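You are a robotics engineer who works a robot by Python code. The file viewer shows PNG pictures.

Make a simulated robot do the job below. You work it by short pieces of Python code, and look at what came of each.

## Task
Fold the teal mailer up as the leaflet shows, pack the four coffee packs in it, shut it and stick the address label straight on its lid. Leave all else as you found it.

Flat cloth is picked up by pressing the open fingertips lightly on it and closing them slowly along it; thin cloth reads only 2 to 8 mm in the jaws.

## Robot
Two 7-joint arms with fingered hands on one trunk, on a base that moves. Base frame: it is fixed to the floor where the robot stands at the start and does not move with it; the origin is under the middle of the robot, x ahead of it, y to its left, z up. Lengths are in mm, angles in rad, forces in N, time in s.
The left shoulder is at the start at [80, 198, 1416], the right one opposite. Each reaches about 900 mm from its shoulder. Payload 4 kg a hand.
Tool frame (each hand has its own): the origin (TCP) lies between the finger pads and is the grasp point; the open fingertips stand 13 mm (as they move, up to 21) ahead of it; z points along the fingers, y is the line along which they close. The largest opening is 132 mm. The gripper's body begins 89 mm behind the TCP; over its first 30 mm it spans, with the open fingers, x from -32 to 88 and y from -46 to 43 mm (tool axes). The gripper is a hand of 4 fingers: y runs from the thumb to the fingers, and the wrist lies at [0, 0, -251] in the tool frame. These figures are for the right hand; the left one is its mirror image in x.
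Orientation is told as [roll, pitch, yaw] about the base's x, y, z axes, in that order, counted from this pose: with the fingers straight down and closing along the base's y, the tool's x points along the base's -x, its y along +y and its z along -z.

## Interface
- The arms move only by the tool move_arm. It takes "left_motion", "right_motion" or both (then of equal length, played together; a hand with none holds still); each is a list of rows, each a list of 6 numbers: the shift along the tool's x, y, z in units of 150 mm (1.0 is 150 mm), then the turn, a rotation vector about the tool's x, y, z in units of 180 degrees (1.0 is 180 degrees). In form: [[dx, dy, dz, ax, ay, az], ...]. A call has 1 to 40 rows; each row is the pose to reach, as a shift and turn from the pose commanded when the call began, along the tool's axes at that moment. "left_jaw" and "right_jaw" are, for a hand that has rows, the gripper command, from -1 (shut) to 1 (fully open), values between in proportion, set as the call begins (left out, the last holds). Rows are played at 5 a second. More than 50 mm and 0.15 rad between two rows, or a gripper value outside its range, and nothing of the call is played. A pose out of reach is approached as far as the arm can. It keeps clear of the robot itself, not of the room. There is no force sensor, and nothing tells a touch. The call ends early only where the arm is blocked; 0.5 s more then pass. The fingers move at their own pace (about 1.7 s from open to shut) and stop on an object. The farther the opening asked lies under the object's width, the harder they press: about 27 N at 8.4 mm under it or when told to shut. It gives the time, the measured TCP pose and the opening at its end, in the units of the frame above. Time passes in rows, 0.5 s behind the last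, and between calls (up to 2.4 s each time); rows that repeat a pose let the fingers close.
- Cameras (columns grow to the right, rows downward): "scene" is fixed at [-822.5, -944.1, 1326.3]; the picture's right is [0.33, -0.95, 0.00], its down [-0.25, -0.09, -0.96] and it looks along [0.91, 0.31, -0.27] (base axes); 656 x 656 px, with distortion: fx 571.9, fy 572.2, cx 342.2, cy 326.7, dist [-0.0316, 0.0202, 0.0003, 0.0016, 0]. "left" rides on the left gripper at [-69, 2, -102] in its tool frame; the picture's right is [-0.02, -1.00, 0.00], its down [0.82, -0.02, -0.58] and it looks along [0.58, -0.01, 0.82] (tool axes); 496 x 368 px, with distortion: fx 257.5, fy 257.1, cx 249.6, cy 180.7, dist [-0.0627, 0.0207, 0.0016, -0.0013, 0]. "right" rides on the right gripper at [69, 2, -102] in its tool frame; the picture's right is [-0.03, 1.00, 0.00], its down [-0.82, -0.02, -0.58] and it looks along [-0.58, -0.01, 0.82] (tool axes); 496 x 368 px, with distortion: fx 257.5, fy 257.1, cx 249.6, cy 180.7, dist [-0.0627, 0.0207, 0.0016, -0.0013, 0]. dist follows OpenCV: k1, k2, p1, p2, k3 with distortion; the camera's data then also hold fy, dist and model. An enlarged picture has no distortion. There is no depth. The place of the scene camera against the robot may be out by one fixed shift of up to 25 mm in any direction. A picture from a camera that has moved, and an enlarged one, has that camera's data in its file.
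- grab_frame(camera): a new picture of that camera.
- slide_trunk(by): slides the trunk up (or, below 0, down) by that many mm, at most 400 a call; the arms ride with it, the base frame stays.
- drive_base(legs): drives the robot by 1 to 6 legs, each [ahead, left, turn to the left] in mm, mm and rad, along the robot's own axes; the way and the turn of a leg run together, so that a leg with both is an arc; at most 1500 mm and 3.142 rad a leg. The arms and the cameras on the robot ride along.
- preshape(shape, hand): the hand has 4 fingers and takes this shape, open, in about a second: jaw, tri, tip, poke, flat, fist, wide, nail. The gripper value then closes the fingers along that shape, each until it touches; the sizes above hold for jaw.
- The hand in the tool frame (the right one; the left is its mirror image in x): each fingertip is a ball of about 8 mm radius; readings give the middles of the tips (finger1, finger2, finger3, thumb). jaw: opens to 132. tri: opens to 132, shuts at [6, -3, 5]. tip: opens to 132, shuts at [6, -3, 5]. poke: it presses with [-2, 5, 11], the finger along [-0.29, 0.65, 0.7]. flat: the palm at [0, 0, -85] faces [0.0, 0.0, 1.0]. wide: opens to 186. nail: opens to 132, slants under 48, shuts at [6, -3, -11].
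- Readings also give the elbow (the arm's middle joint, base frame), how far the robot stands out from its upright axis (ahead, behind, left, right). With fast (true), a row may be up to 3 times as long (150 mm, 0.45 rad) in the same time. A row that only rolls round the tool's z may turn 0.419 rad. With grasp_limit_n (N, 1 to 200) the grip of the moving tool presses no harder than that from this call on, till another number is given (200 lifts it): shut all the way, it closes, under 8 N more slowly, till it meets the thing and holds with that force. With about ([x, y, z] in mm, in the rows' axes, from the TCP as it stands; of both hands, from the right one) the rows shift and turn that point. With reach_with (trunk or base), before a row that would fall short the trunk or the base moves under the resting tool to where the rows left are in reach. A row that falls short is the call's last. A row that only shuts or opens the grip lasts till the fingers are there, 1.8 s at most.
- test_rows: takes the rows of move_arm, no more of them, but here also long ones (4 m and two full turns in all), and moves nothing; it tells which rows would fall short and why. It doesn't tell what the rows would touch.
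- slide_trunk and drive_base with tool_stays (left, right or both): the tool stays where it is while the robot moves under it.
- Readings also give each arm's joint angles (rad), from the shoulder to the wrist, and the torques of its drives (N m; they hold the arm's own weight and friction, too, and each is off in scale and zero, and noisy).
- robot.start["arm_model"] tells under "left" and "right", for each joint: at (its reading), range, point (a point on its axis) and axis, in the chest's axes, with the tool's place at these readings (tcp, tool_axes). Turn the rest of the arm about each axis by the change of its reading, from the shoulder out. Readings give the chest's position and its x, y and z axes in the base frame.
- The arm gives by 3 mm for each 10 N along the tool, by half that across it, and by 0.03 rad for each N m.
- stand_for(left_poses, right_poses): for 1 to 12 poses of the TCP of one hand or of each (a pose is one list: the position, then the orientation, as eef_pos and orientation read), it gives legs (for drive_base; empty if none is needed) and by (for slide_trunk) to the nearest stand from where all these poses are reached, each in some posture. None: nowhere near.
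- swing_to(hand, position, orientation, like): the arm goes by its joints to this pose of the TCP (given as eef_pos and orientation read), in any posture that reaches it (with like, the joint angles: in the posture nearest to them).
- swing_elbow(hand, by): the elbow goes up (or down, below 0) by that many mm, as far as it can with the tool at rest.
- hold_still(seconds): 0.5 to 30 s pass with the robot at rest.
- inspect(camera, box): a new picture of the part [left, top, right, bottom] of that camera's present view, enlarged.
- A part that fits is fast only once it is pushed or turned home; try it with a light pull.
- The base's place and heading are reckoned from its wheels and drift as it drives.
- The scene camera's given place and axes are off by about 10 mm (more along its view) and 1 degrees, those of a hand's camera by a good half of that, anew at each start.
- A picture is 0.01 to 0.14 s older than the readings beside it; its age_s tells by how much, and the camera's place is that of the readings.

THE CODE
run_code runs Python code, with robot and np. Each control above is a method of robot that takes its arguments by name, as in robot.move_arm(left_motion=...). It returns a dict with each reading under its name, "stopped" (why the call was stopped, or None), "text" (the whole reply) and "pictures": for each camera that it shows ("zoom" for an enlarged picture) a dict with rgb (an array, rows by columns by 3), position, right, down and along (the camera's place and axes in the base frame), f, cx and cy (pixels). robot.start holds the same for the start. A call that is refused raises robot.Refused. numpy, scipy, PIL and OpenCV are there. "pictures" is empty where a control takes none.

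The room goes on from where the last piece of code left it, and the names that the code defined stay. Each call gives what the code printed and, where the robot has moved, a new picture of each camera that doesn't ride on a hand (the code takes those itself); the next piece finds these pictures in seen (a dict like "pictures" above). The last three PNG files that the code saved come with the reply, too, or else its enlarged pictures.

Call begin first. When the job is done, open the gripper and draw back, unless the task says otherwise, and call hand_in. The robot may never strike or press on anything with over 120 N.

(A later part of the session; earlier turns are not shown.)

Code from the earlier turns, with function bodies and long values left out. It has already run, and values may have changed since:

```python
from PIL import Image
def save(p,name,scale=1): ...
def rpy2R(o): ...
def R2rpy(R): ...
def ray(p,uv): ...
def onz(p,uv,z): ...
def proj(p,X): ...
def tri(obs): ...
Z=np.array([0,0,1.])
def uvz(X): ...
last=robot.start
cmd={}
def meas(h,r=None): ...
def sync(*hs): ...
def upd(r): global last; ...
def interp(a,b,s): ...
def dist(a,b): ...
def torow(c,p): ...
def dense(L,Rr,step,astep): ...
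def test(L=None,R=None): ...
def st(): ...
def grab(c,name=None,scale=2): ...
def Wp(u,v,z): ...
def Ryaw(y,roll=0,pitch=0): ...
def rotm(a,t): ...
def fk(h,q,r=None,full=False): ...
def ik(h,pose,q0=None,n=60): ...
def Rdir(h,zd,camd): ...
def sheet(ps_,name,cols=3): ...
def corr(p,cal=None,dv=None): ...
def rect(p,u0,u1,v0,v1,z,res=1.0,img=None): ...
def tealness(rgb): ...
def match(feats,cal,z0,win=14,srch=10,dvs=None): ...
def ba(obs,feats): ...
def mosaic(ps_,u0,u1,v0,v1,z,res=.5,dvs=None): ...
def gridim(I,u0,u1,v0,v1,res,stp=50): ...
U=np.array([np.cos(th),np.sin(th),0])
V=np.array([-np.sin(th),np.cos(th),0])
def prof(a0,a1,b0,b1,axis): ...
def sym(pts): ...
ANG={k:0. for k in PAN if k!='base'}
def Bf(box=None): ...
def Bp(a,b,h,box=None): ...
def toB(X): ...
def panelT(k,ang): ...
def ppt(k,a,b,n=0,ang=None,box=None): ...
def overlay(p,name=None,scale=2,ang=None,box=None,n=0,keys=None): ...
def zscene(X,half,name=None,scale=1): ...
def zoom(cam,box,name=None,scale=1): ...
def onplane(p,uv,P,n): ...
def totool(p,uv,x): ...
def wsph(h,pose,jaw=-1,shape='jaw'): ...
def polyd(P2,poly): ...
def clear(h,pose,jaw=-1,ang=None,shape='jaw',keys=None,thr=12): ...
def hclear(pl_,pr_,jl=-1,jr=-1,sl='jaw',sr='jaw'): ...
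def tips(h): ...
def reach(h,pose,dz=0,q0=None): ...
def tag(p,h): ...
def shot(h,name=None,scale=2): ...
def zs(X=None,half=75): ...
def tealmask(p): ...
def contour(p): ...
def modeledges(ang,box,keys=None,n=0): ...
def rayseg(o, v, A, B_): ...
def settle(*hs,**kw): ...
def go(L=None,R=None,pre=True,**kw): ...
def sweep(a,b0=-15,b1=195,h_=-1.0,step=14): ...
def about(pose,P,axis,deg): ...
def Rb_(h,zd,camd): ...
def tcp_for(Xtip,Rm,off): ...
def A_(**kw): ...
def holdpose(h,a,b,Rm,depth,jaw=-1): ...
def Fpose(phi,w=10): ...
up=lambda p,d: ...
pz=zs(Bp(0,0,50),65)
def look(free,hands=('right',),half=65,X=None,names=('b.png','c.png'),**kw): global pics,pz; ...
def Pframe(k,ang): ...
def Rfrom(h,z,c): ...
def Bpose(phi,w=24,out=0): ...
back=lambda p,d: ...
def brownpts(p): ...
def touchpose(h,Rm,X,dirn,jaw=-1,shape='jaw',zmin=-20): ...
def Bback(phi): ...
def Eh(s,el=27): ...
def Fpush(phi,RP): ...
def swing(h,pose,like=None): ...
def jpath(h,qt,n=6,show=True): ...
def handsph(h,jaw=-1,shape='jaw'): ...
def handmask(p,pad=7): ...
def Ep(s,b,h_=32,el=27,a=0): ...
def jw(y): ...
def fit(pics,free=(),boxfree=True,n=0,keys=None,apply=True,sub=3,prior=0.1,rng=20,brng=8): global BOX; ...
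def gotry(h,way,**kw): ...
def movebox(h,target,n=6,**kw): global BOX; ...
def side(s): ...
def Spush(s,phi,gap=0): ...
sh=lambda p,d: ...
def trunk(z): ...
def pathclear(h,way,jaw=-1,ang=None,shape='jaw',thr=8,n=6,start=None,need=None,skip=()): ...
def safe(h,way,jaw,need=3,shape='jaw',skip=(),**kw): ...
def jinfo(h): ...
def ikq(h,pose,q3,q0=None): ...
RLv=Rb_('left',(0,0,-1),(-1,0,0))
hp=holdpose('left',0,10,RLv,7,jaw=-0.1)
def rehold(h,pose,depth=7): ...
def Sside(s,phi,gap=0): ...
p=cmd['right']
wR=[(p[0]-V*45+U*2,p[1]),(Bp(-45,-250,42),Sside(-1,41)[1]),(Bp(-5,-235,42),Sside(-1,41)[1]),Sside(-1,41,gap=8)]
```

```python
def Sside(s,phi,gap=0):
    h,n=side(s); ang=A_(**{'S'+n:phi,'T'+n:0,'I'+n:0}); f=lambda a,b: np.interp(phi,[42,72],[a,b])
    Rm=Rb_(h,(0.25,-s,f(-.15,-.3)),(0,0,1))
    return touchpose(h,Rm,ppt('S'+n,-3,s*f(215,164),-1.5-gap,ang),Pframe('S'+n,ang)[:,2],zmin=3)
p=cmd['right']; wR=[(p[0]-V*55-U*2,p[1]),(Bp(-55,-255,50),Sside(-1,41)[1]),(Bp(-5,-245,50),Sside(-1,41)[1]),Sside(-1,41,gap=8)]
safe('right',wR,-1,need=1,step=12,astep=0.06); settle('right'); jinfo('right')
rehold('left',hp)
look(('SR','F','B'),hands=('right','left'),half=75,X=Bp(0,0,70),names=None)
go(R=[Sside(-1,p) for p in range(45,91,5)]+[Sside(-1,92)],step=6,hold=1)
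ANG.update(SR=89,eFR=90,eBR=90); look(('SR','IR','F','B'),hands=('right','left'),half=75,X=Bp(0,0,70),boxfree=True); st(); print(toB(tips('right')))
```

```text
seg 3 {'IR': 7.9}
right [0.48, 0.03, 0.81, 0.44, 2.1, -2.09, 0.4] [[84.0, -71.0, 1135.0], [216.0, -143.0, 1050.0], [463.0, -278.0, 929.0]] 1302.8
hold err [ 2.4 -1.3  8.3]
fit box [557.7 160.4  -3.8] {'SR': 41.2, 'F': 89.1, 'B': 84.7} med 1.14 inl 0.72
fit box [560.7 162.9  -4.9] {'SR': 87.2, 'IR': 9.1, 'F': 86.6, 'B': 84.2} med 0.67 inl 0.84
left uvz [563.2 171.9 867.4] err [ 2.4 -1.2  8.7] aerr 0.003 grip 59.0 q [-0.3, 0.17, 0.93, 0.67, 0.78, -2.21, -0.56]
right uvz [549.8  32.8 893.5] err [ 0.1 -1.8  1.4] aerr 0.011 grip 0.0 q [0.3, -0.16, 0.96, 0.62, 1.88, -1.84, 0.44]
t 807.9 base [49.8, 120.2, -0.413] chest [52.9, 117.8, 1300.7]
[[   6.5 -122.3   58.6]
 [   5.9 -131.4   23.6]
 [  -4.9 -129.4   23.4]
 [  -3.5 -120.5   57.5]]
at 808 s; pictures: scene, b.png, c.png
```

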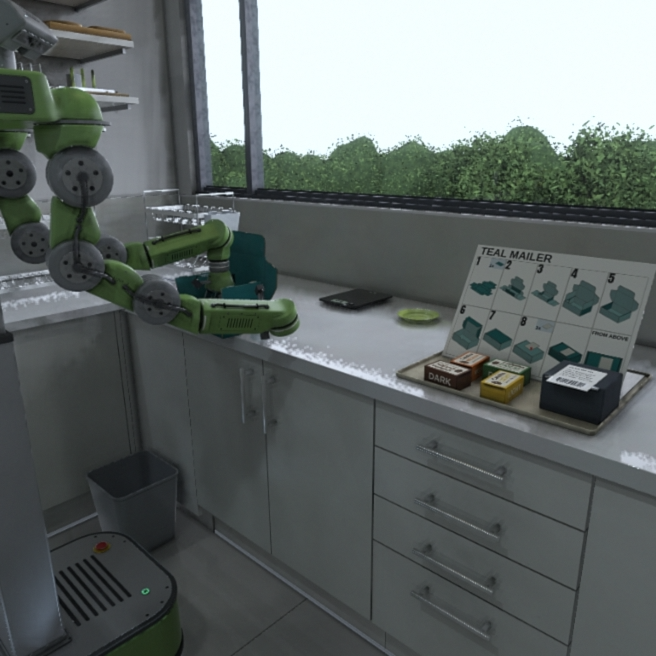

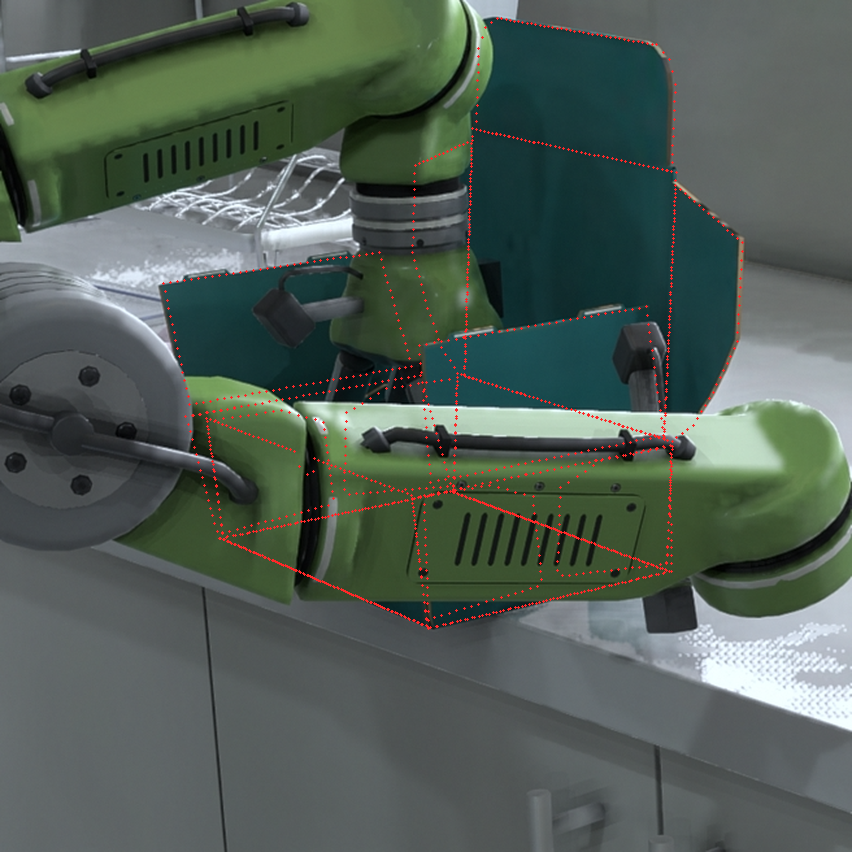

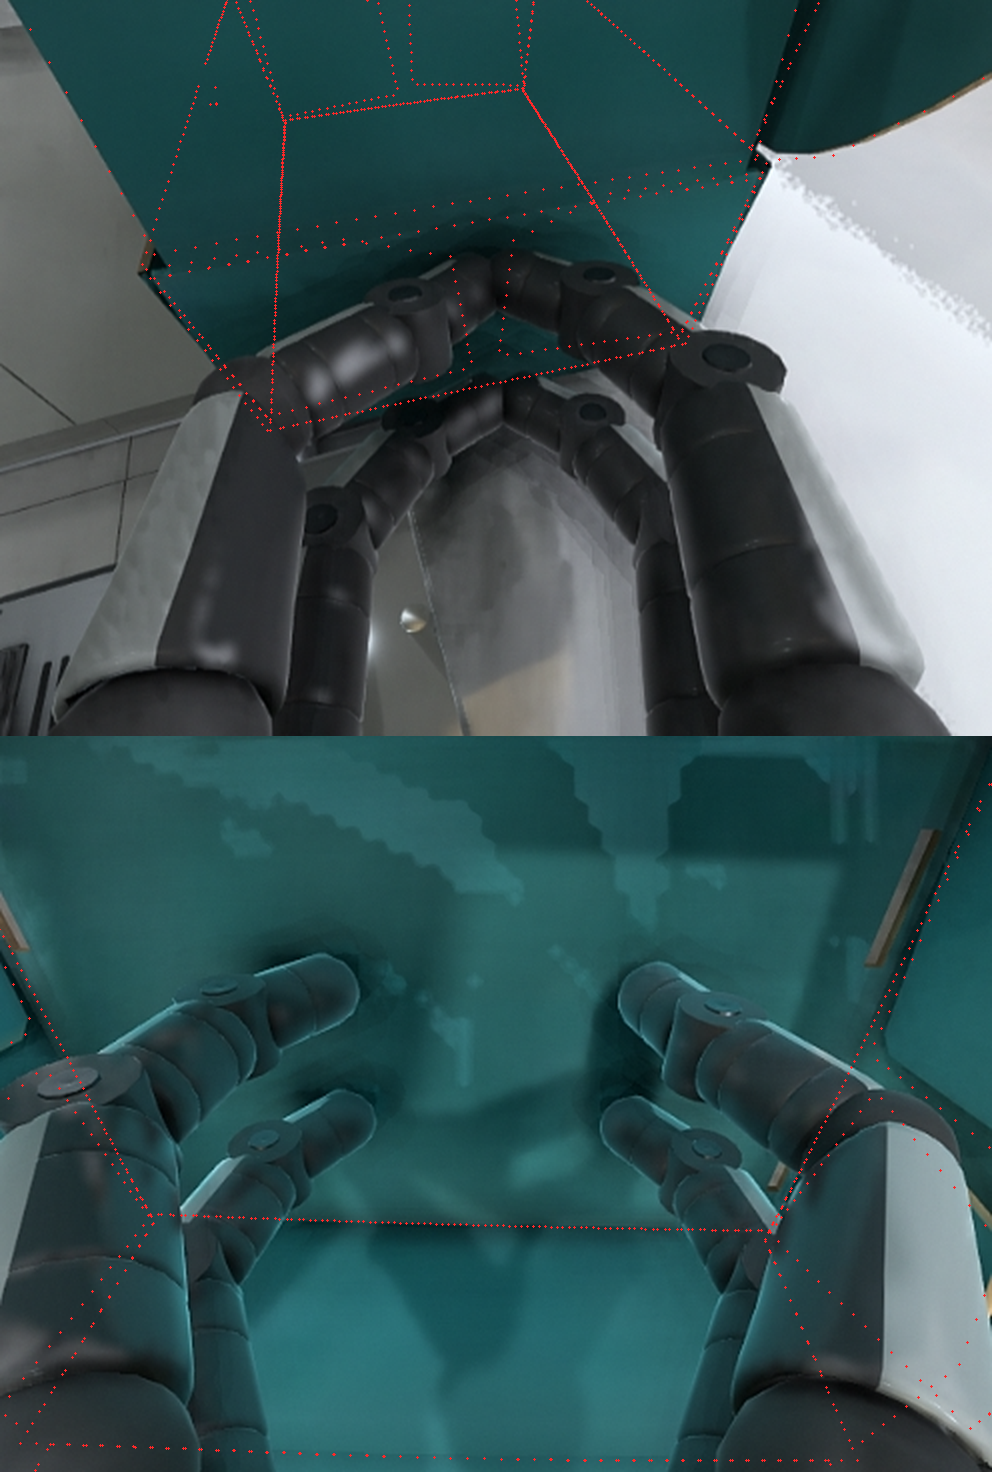

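```python
go(R=Sside(-1,92),step=6); upd(robot.hold_still(seconds=18))
go(R=[Sside(-1,p) for p in range(86,60,-6)]+[sh(Sside(-1,62,gap=30),Z*25)],step=6)
ANG.update(SR=66,IR=6,eFR=87,eBR=87)
def Roll(s,S,theta,w=84,r=52,gap=0,a=-2):
    h,n=side(s); ang=A_(**{'S'+n:S,'T'+n:theta/2,'I'+n:theta/2}); Rm=Rb_(h,(0,0,-1),(-1,0,0))
    X=ppt('I'+n,a,s*(182+r),-9.5-gap,ang); return (X+Bf()[1][:,1]*s*(8+w/2)+Z*5,Rm)
jR=84/66-1
wR=[(Bp(-10,-235,135),Rb_('right',(0.2,.6,-1),(0,1,0))),(Bp(-15,-235,135),Rb_('right',(0.1,.2,-1),(-1,.6,0))),Roll(-1,62,0,gap=8)]
safe('right',wR,jR); sync('right'); jinfo('right')
RLv=Rb_('left',(0,0,-1),(-1,0,0)); hp=holdpose('left',0,40,RLv,8,jaw=-0.55)
sync('left'); go(L=up(cmd['left'],15),step=8); go(lj=-0.55); rehold('left',hp); print(clear('left',up(hp,8),-.55))
look(('SR','IR','F','B'),hands=('right','left'),half=75,X=Bp(0,0,70))
for S_,t_ in ((66,0),(80,0),(90,0),(90,30),(90,60),(90,90),(90,105)):
    P=Roll(-1,S_,t_); print(S_,t_,toB(P[0]),clear('right',P,jR,A_(SR=S_,TR=t_/2,IR=t_/2)),hclear(hp,P,-.55,jR))
```

```text
right [-0.02, -0.04, 1.28, 0.73, 1.06, -2.6, -0.42] [[72.0, -67.0, 1146.0], [243.0, -66.0, 1126.0], [538.0, -65.0, 1213.0]] 1314.0
hold err [ 1.3  0.3 10. ]
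{'base': 0.0, 'eFL': 9.5, 'counter': 3.0}
fit box [561.9 164.1  -4. ] {'SR': 70.2, 'IR': -1.5, 'F': 82.0, 'B': 90.2} med 0.90 inl 0.73
66 0 [  -2.  -217.6  116.7] {'IR': -10.8} 148.1
80 0 [  -2.  -188.8  127.9] {'IR': -6.5} 121.3
90 0 [  -2.  -167.   131.5] {'IR': -3.4} 100.8
90 30 [  -2.  -138.2  129.1] {'IR': 0.6} 72.3
90 60 [  -2.  -114.2  112.9] {'IR': 0.4} 45.2
90 90 [  -2.  -101.3   87.2] {'IR': 0.0} 31.0
90 105 [  -2.  -100.1   72.9] {'IR': -0.2} 29.8
at 843 s; pictures: scene, b.png, c.png
```

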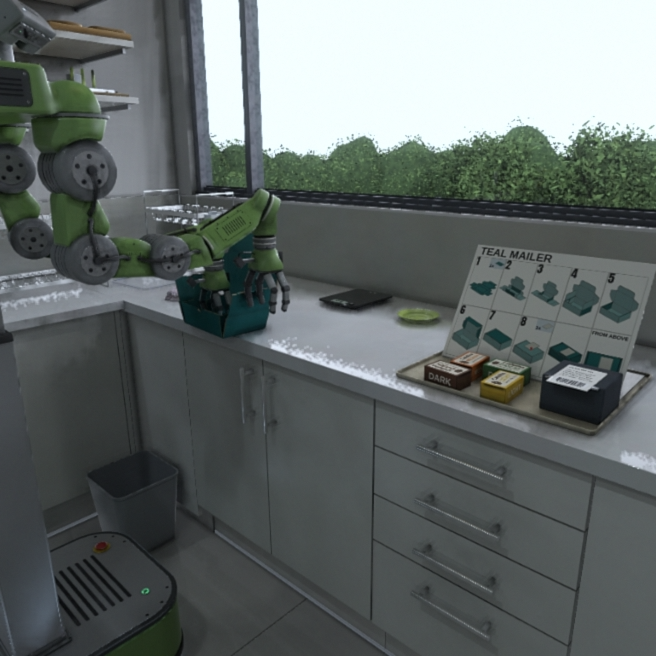

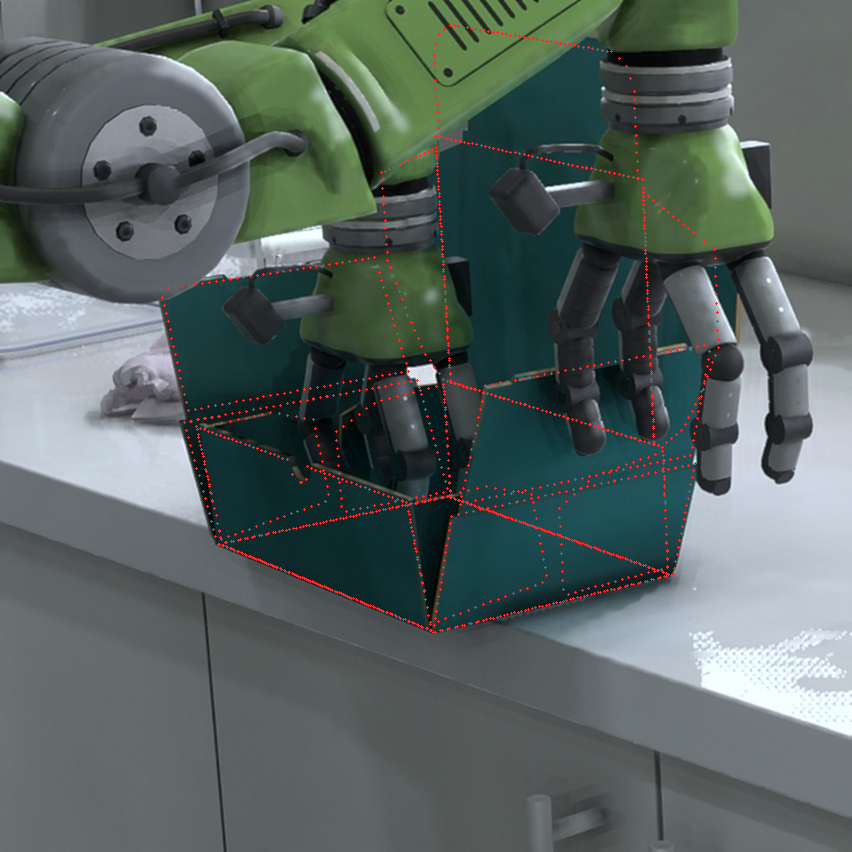

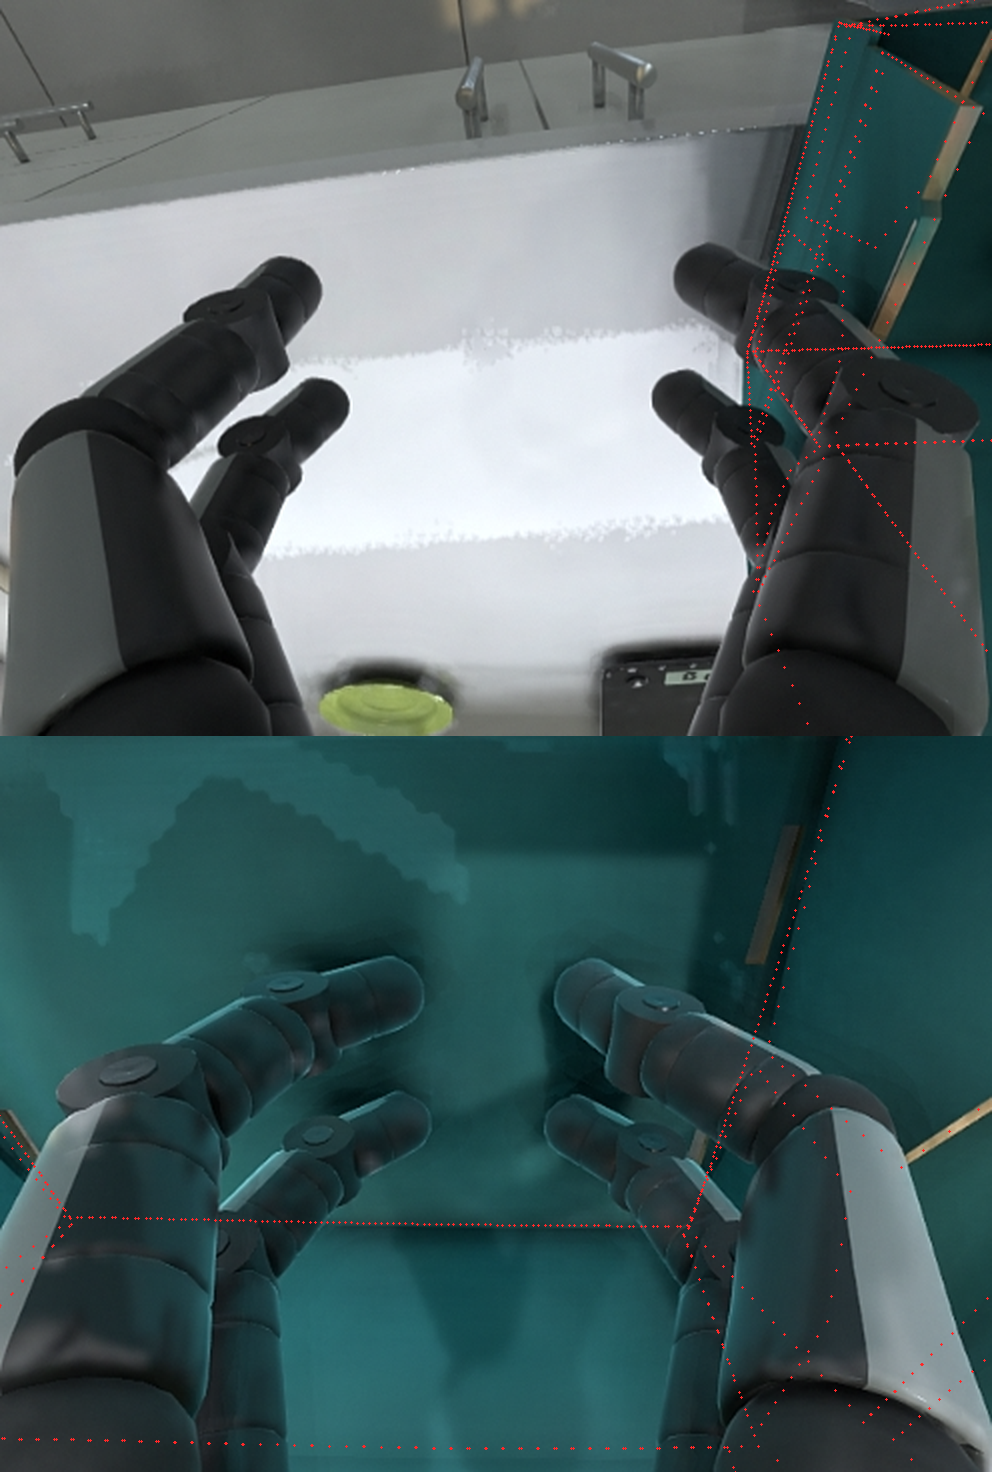

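```python
BOX=np.array([561,163.2,-4.7]); ANG.update(B=84.5,F=85,SR=68,IR=3)
settle('right')
go(R=[Roll(-1,S_,0) for S_ in (66,72,78,84,88)]+[Roll(-1,90,t) for t in range(8,49,8)],step=7)
ANG.update(SR=90,TR=24,IR=24,eFR=90,eBR=90); look(('SR','TR','IR','B'),hands=('right',),half=55,X=Bp(0,-40,70),boxfree=False,names=('a.png','d.png'))
go(R=[Roll(-1,90,t) for t in range(56,101,7)],step=7)
ANG.update(SR=90,TR=50,IR=50); look(('SR','TR','IR','B'),hands=('right',),half=55,X=Bp(0,-40,70),boxfree=False); st()
```

```text
fit box [561.  163.2  -4.7] {'SR': 89.8, 'TR': 25.9, 'IR': 20.1, 'B': 84.4} med 0.74 inl 0.82
fit box [561.  163.2  -4.7] {'SR': 90.1, 'TR': 30.0, 'IR': 59.4, 'B': 84.5} med 0.83 inl 0.78
left uvz [565.7 203.4 867.9] err [ 1.6  0.7 10.2] aerr 0.007 grip 31.9 q [-0.24, 0.17, 0.85, 0.76, 0.79, -2.21, -0.62]
right uvz [552.1  63.5 932.1] err [ 1.3 -0.   1.3] aerr 0.004 grip 83.6 q [-0.29, 0.1, 1.15, 0.61, 0.89, -2.37, -0.33]
t 851.2 base [49.9, 120.2, -0.411] chest [51.8, 120.3, 1314.6]
at 851 s; pictures: scene, d.png, b.png, c.png
```

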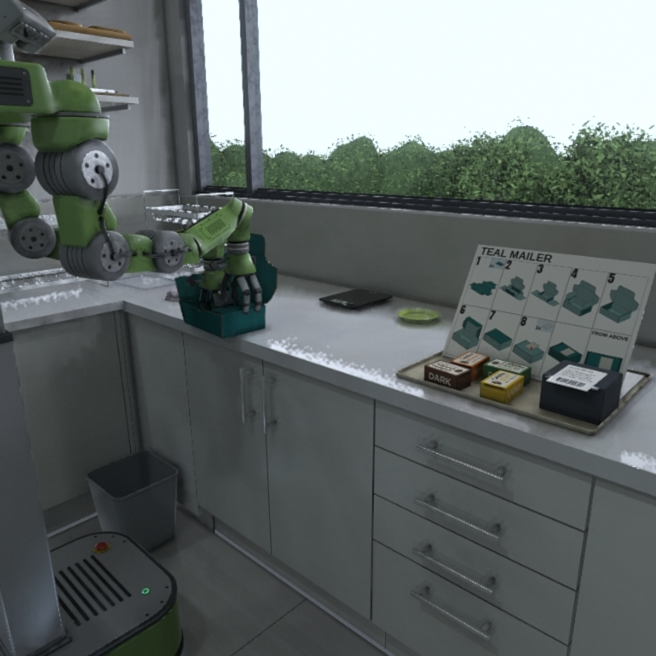

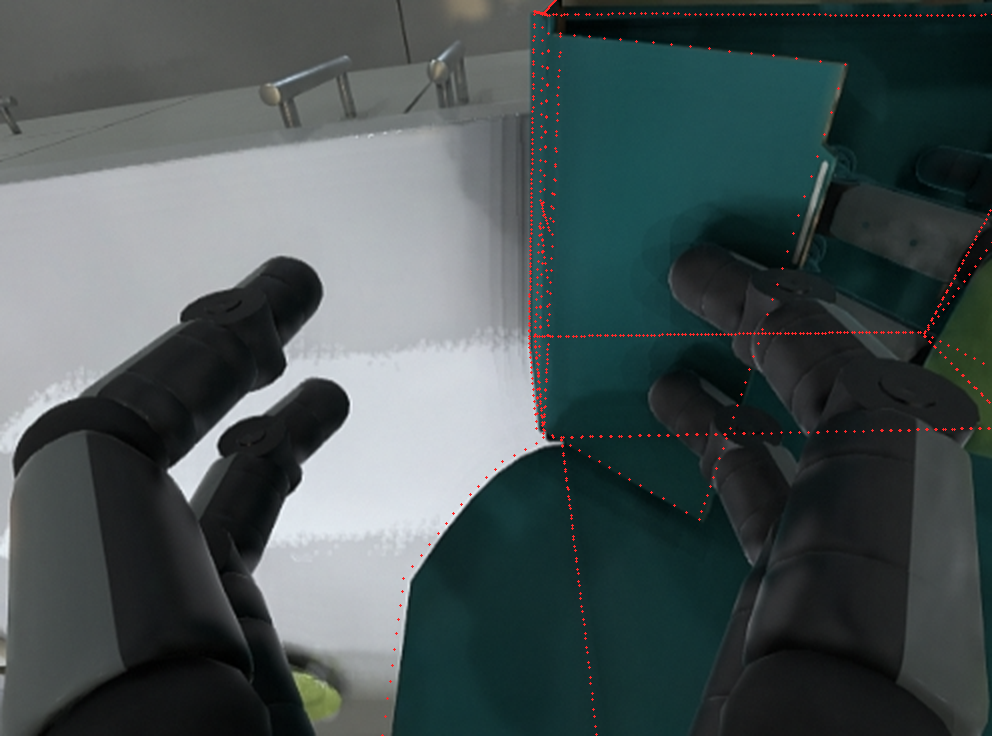

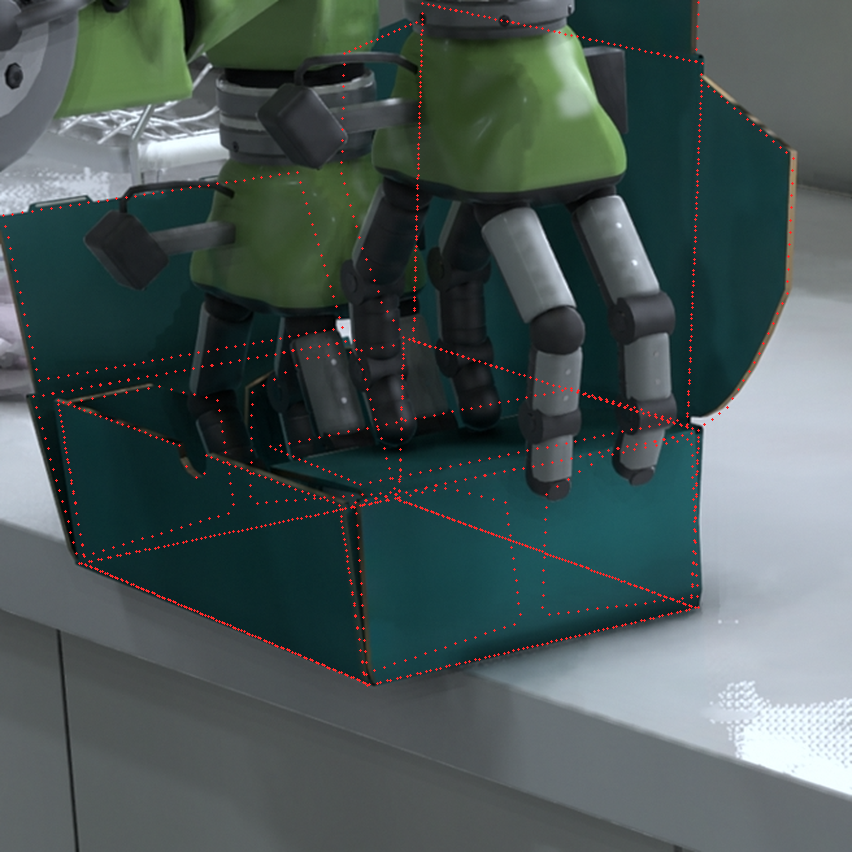

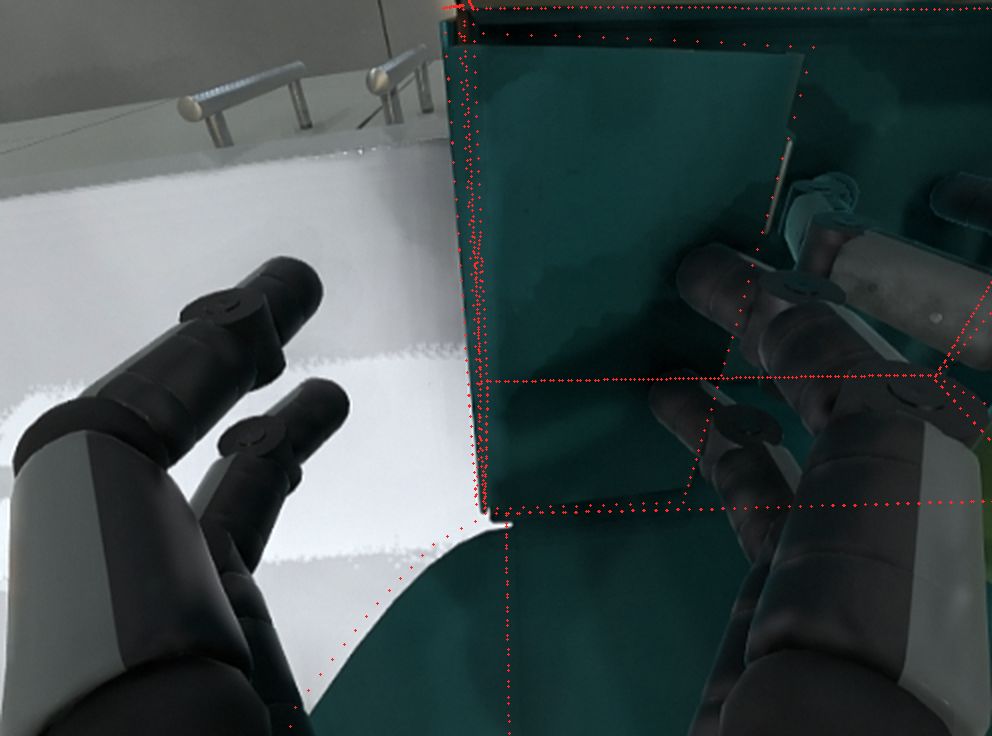

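```python
RRv=Rb_('right',(0,0,-1),(-1,0,0))
go(R=[(Bp(-1,-102,66),RRv),(Bp(-1,-104,55),RRv),(Bp(-1,-106,42),RRv)],step=5,hold=1)
ANG.update(SR=88,TR=70,IR=66); look(('SR','TR','IR'),hands=('right',),half=50,X=Bp(0,-40,60),boxfree=False); print(toB(tips('right')))
```

```text
fit box [561.  163.2  -4.7] {'SR': 89.4, 'TR': 85.1, 'IR': 51.8} med 1.25 inl 0.68
[[ -17.1  -56.2   38.3]
 [  18.9  -56.7   38. ]
 [  19.6 -155.7   38.5]
 [ -17.  -154.6   38.6]]
at 853 s; pictures: scene, b.png, c.png
```

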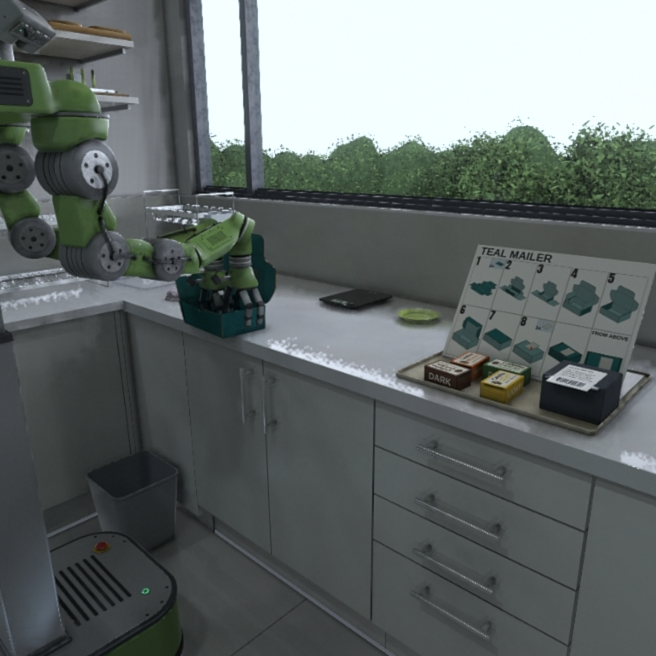

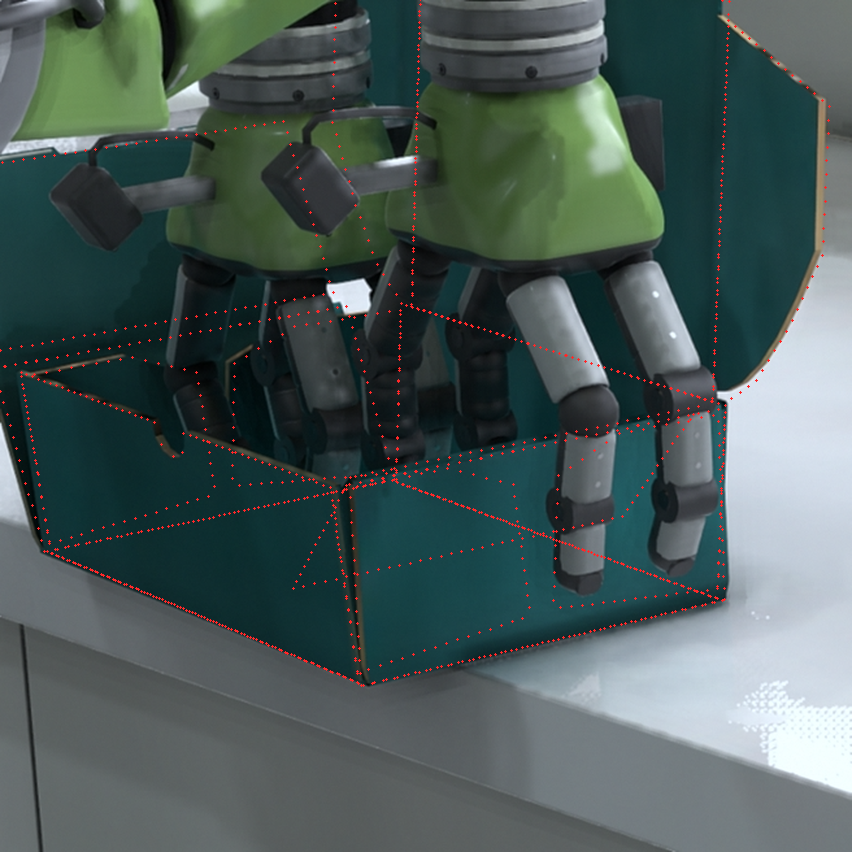

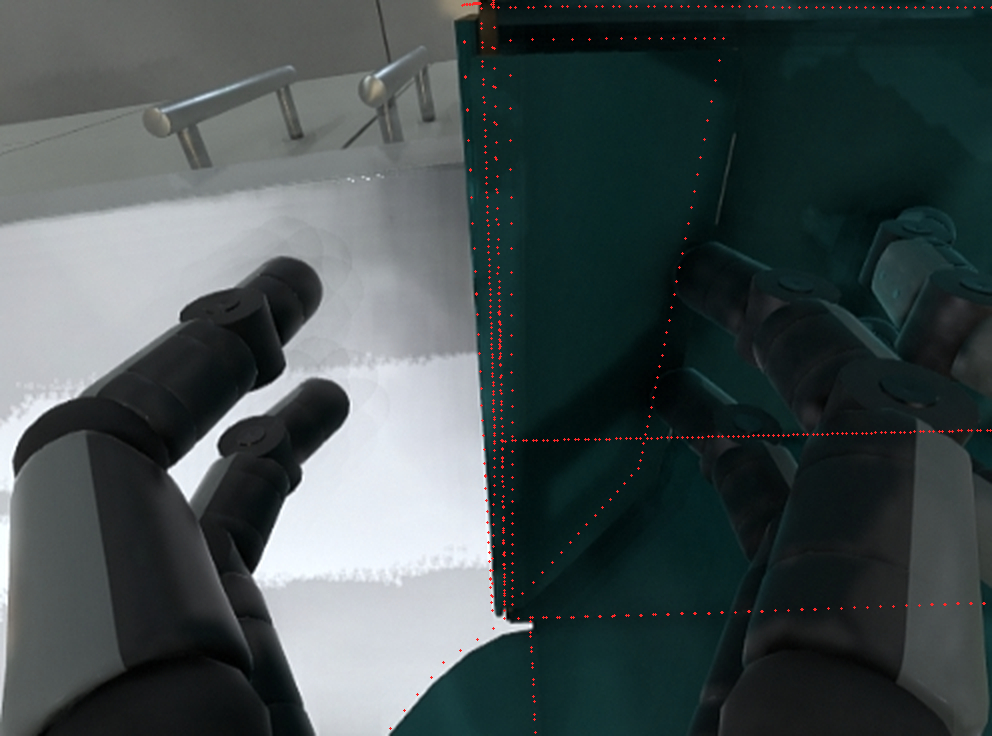

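```python
def bright(p,g=2.2): 
    q=dict(p); q['rgb']=(255*(np.asarray(p['rgb'])/255.)**(1/g)).astype(np.uint8); return q
seq=[]
go(R=[(Bp(-1,-106,36),RRv)],rj=-0.3,step=2,hold=1,grasp_limit_n=25); seq.append(bright(shot('right'),1.6)); print(toB(tips('right')))
go(R=[(Bp(-1,-105,30),RRv)],rj=-1,step=1.5,hold=4,grasp_limit_n=25); seq.append(bright(shot('right'),1.6)); print(toB(tips('right')),last['right_grip_width'])
sheet(seq,'a.png',2); pz=zs(Bp(0,-60,50),40); save(pz,'b.png',1.3)
zz=zoom('right',[170,0,370,150]); save(bright(zz,1.8),'c.png',2)
```

```text
[[ -17.5  -57.8   32.5]
 [  18.4  -57.4   31.2]
 [  18.4 -129.7   33.6]
 [ -17.3 -134.2   33.8]]
[[ -19.   -82.4   27.2]
 [  16.9  -81.8   27.5]
 [  17.4 -115.3   28.3]
 [ -18.6 -115.7   27.9]] 20.3
at 858 s; pictures: scene, a.png, b.png, c.png
```

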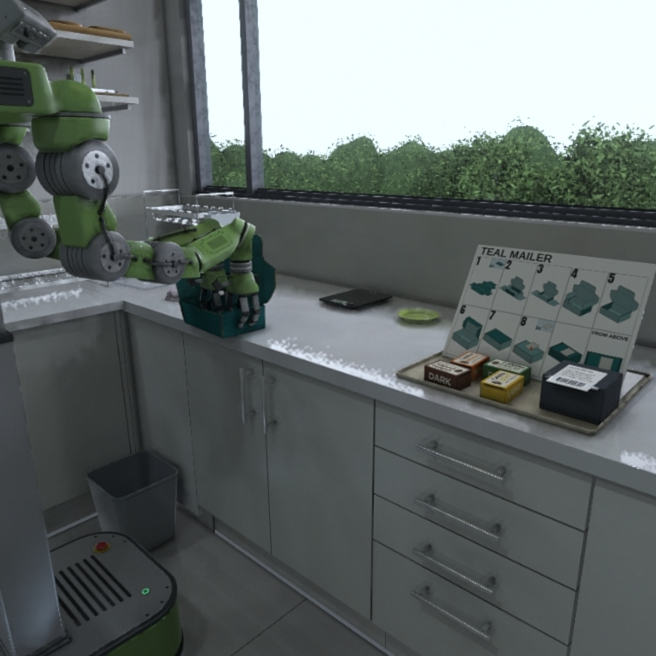

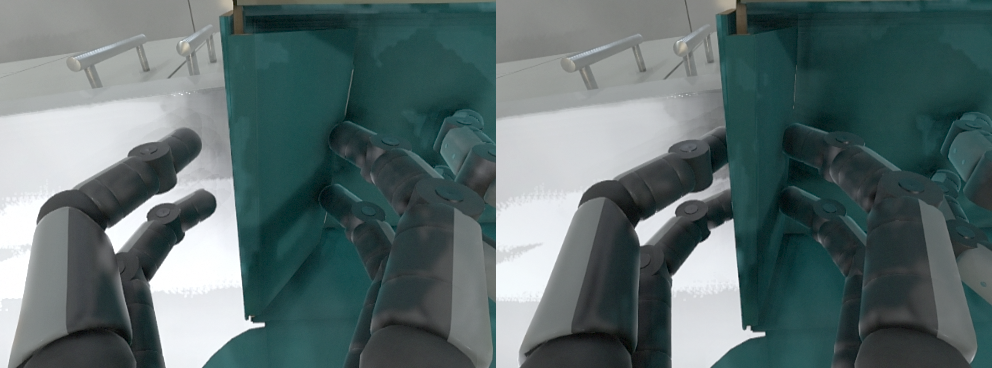

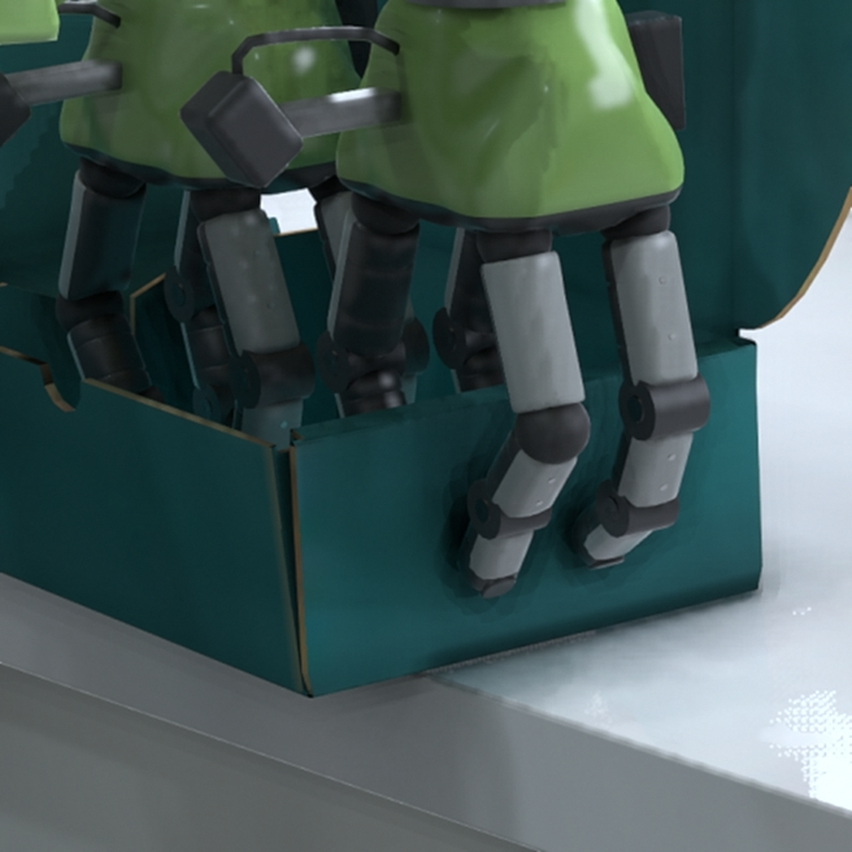

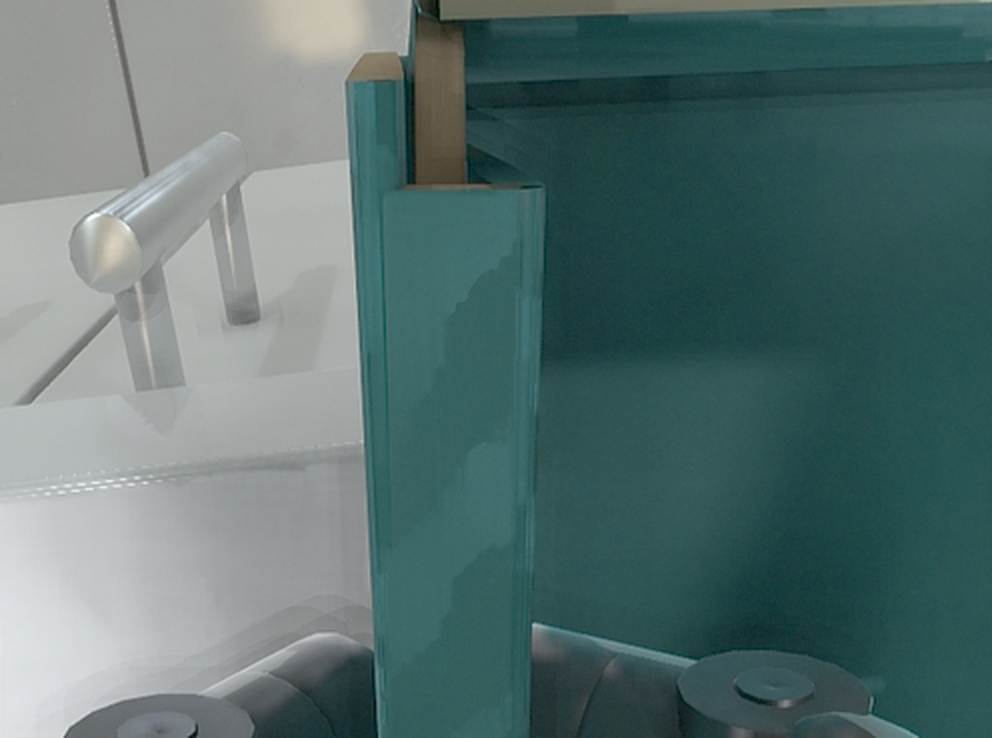

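```python
upd(robot.hold_still(seconds=2)); print(toB(tips('right')),last['right_grip_width'])
zz=zoom('right',[260,20,380,140]); save(bright(zz,2.0),'a.png',2)
go(R=[(Bp(-1,-105,31),RRv)],rj=-1,hold=8,grasp_limit_n=200); print(toB(tips('right')),last['right_grip_width'])
zz=zoom('right',[260,20,380,140]); save(bright(zz,2.0),'c.png',2)
```

```text
[[ -17.7  -95.2   28.6]
 [  17.9  -94.3   28.3]
 [  18.4 -113.5   27.5]
 [ -17.1 -113.9   28.4]] 12.6
[[ -17.4  -95.3   28.6]
 [  18.2  -94.3   28.3]
 [  18.8 -113.6   27.5]
 [ -16.7 -114.    28.4]] 12.7
at 862 s; pictures: scene, a.png, c.png
```

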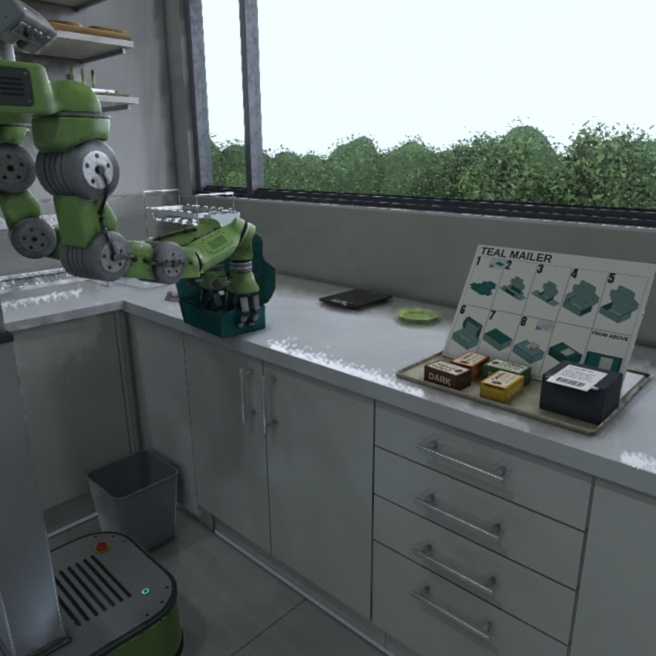

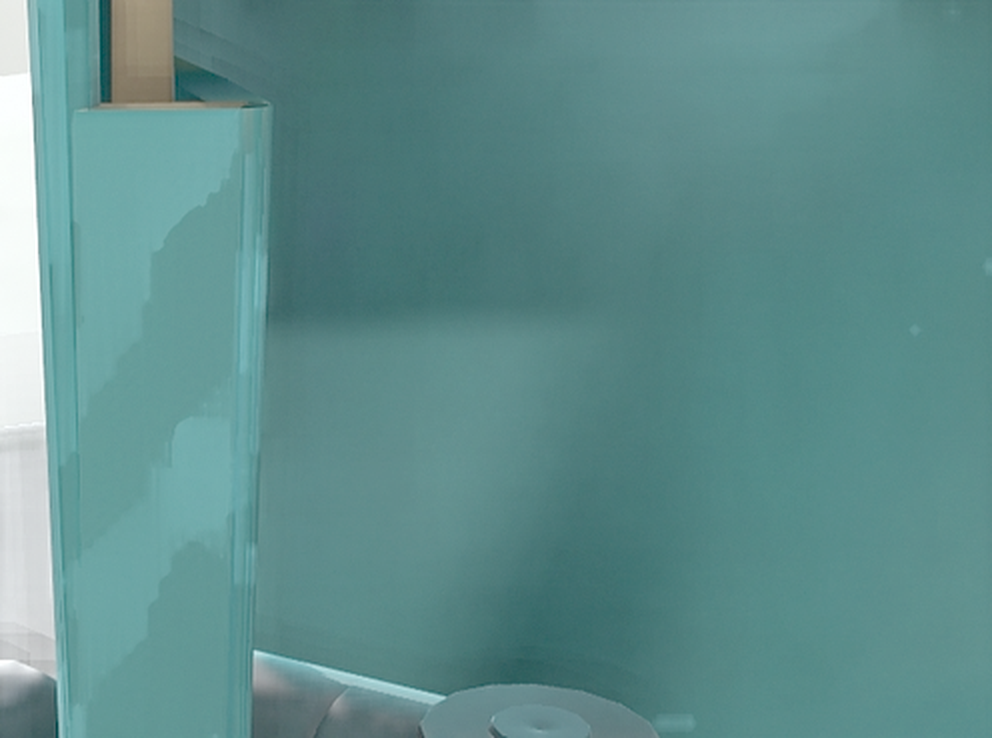

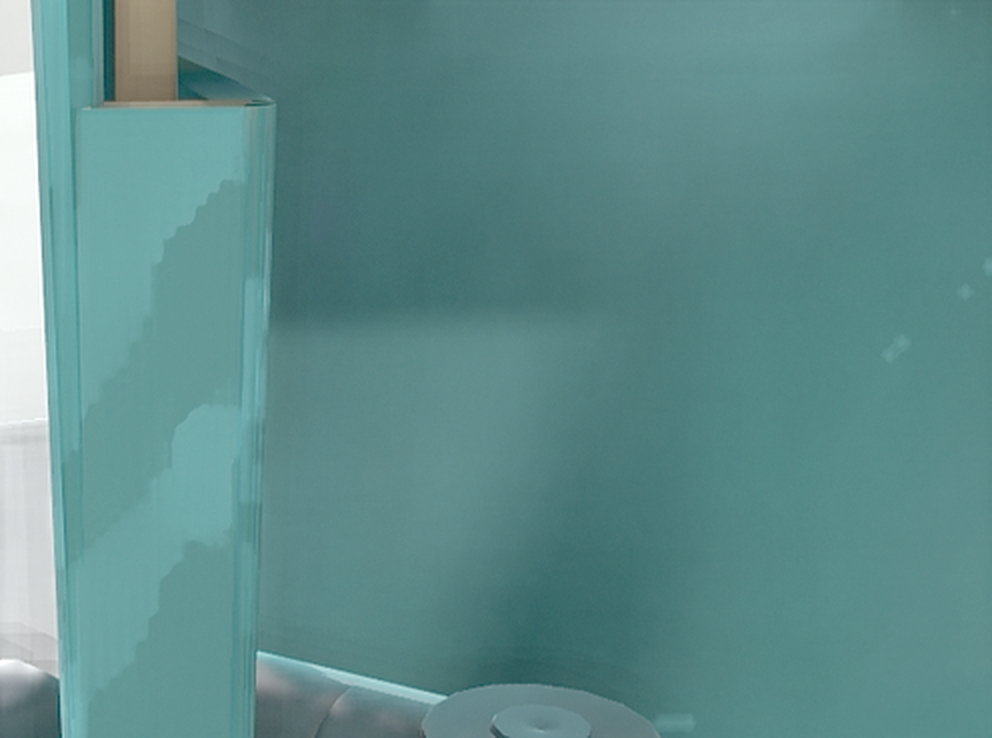

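```python
upd(robot.hold_still(seconds=8))
go(R=(Bp(-1,-104,34),RRv),rj=0.1,hold=5)
go(R=[(Bp(-1,-104,100),RRv),(Bp(-10,-70,125),Rb_('right',(0,-.1,-1),(-1,0,0)))][:1],step=12)
ANG.update(SR=90,TR=90,IR=90,eFR=90,eBR=90)
look(('SR','F','B'),hands=('right','left'),half=50,X=Bp(0,-40,60),boxfree=False,names=None)
overlay(pz,'b.png',1.3); Image.fromarray(np.vstack([np.array(Image.fromarray(bright(p,1.6)['rgb']).resize((992,736),Image.LANCZOS)) for p in pics])).save('c.png')
```

```text
fit box [561.  163.2  -4.7] {'SR': 99.0, 'F': 80.5, 'B': 86.9} med 0.95 inl 0.71
at 873 s; pictures: scene, b.png, c.png
```

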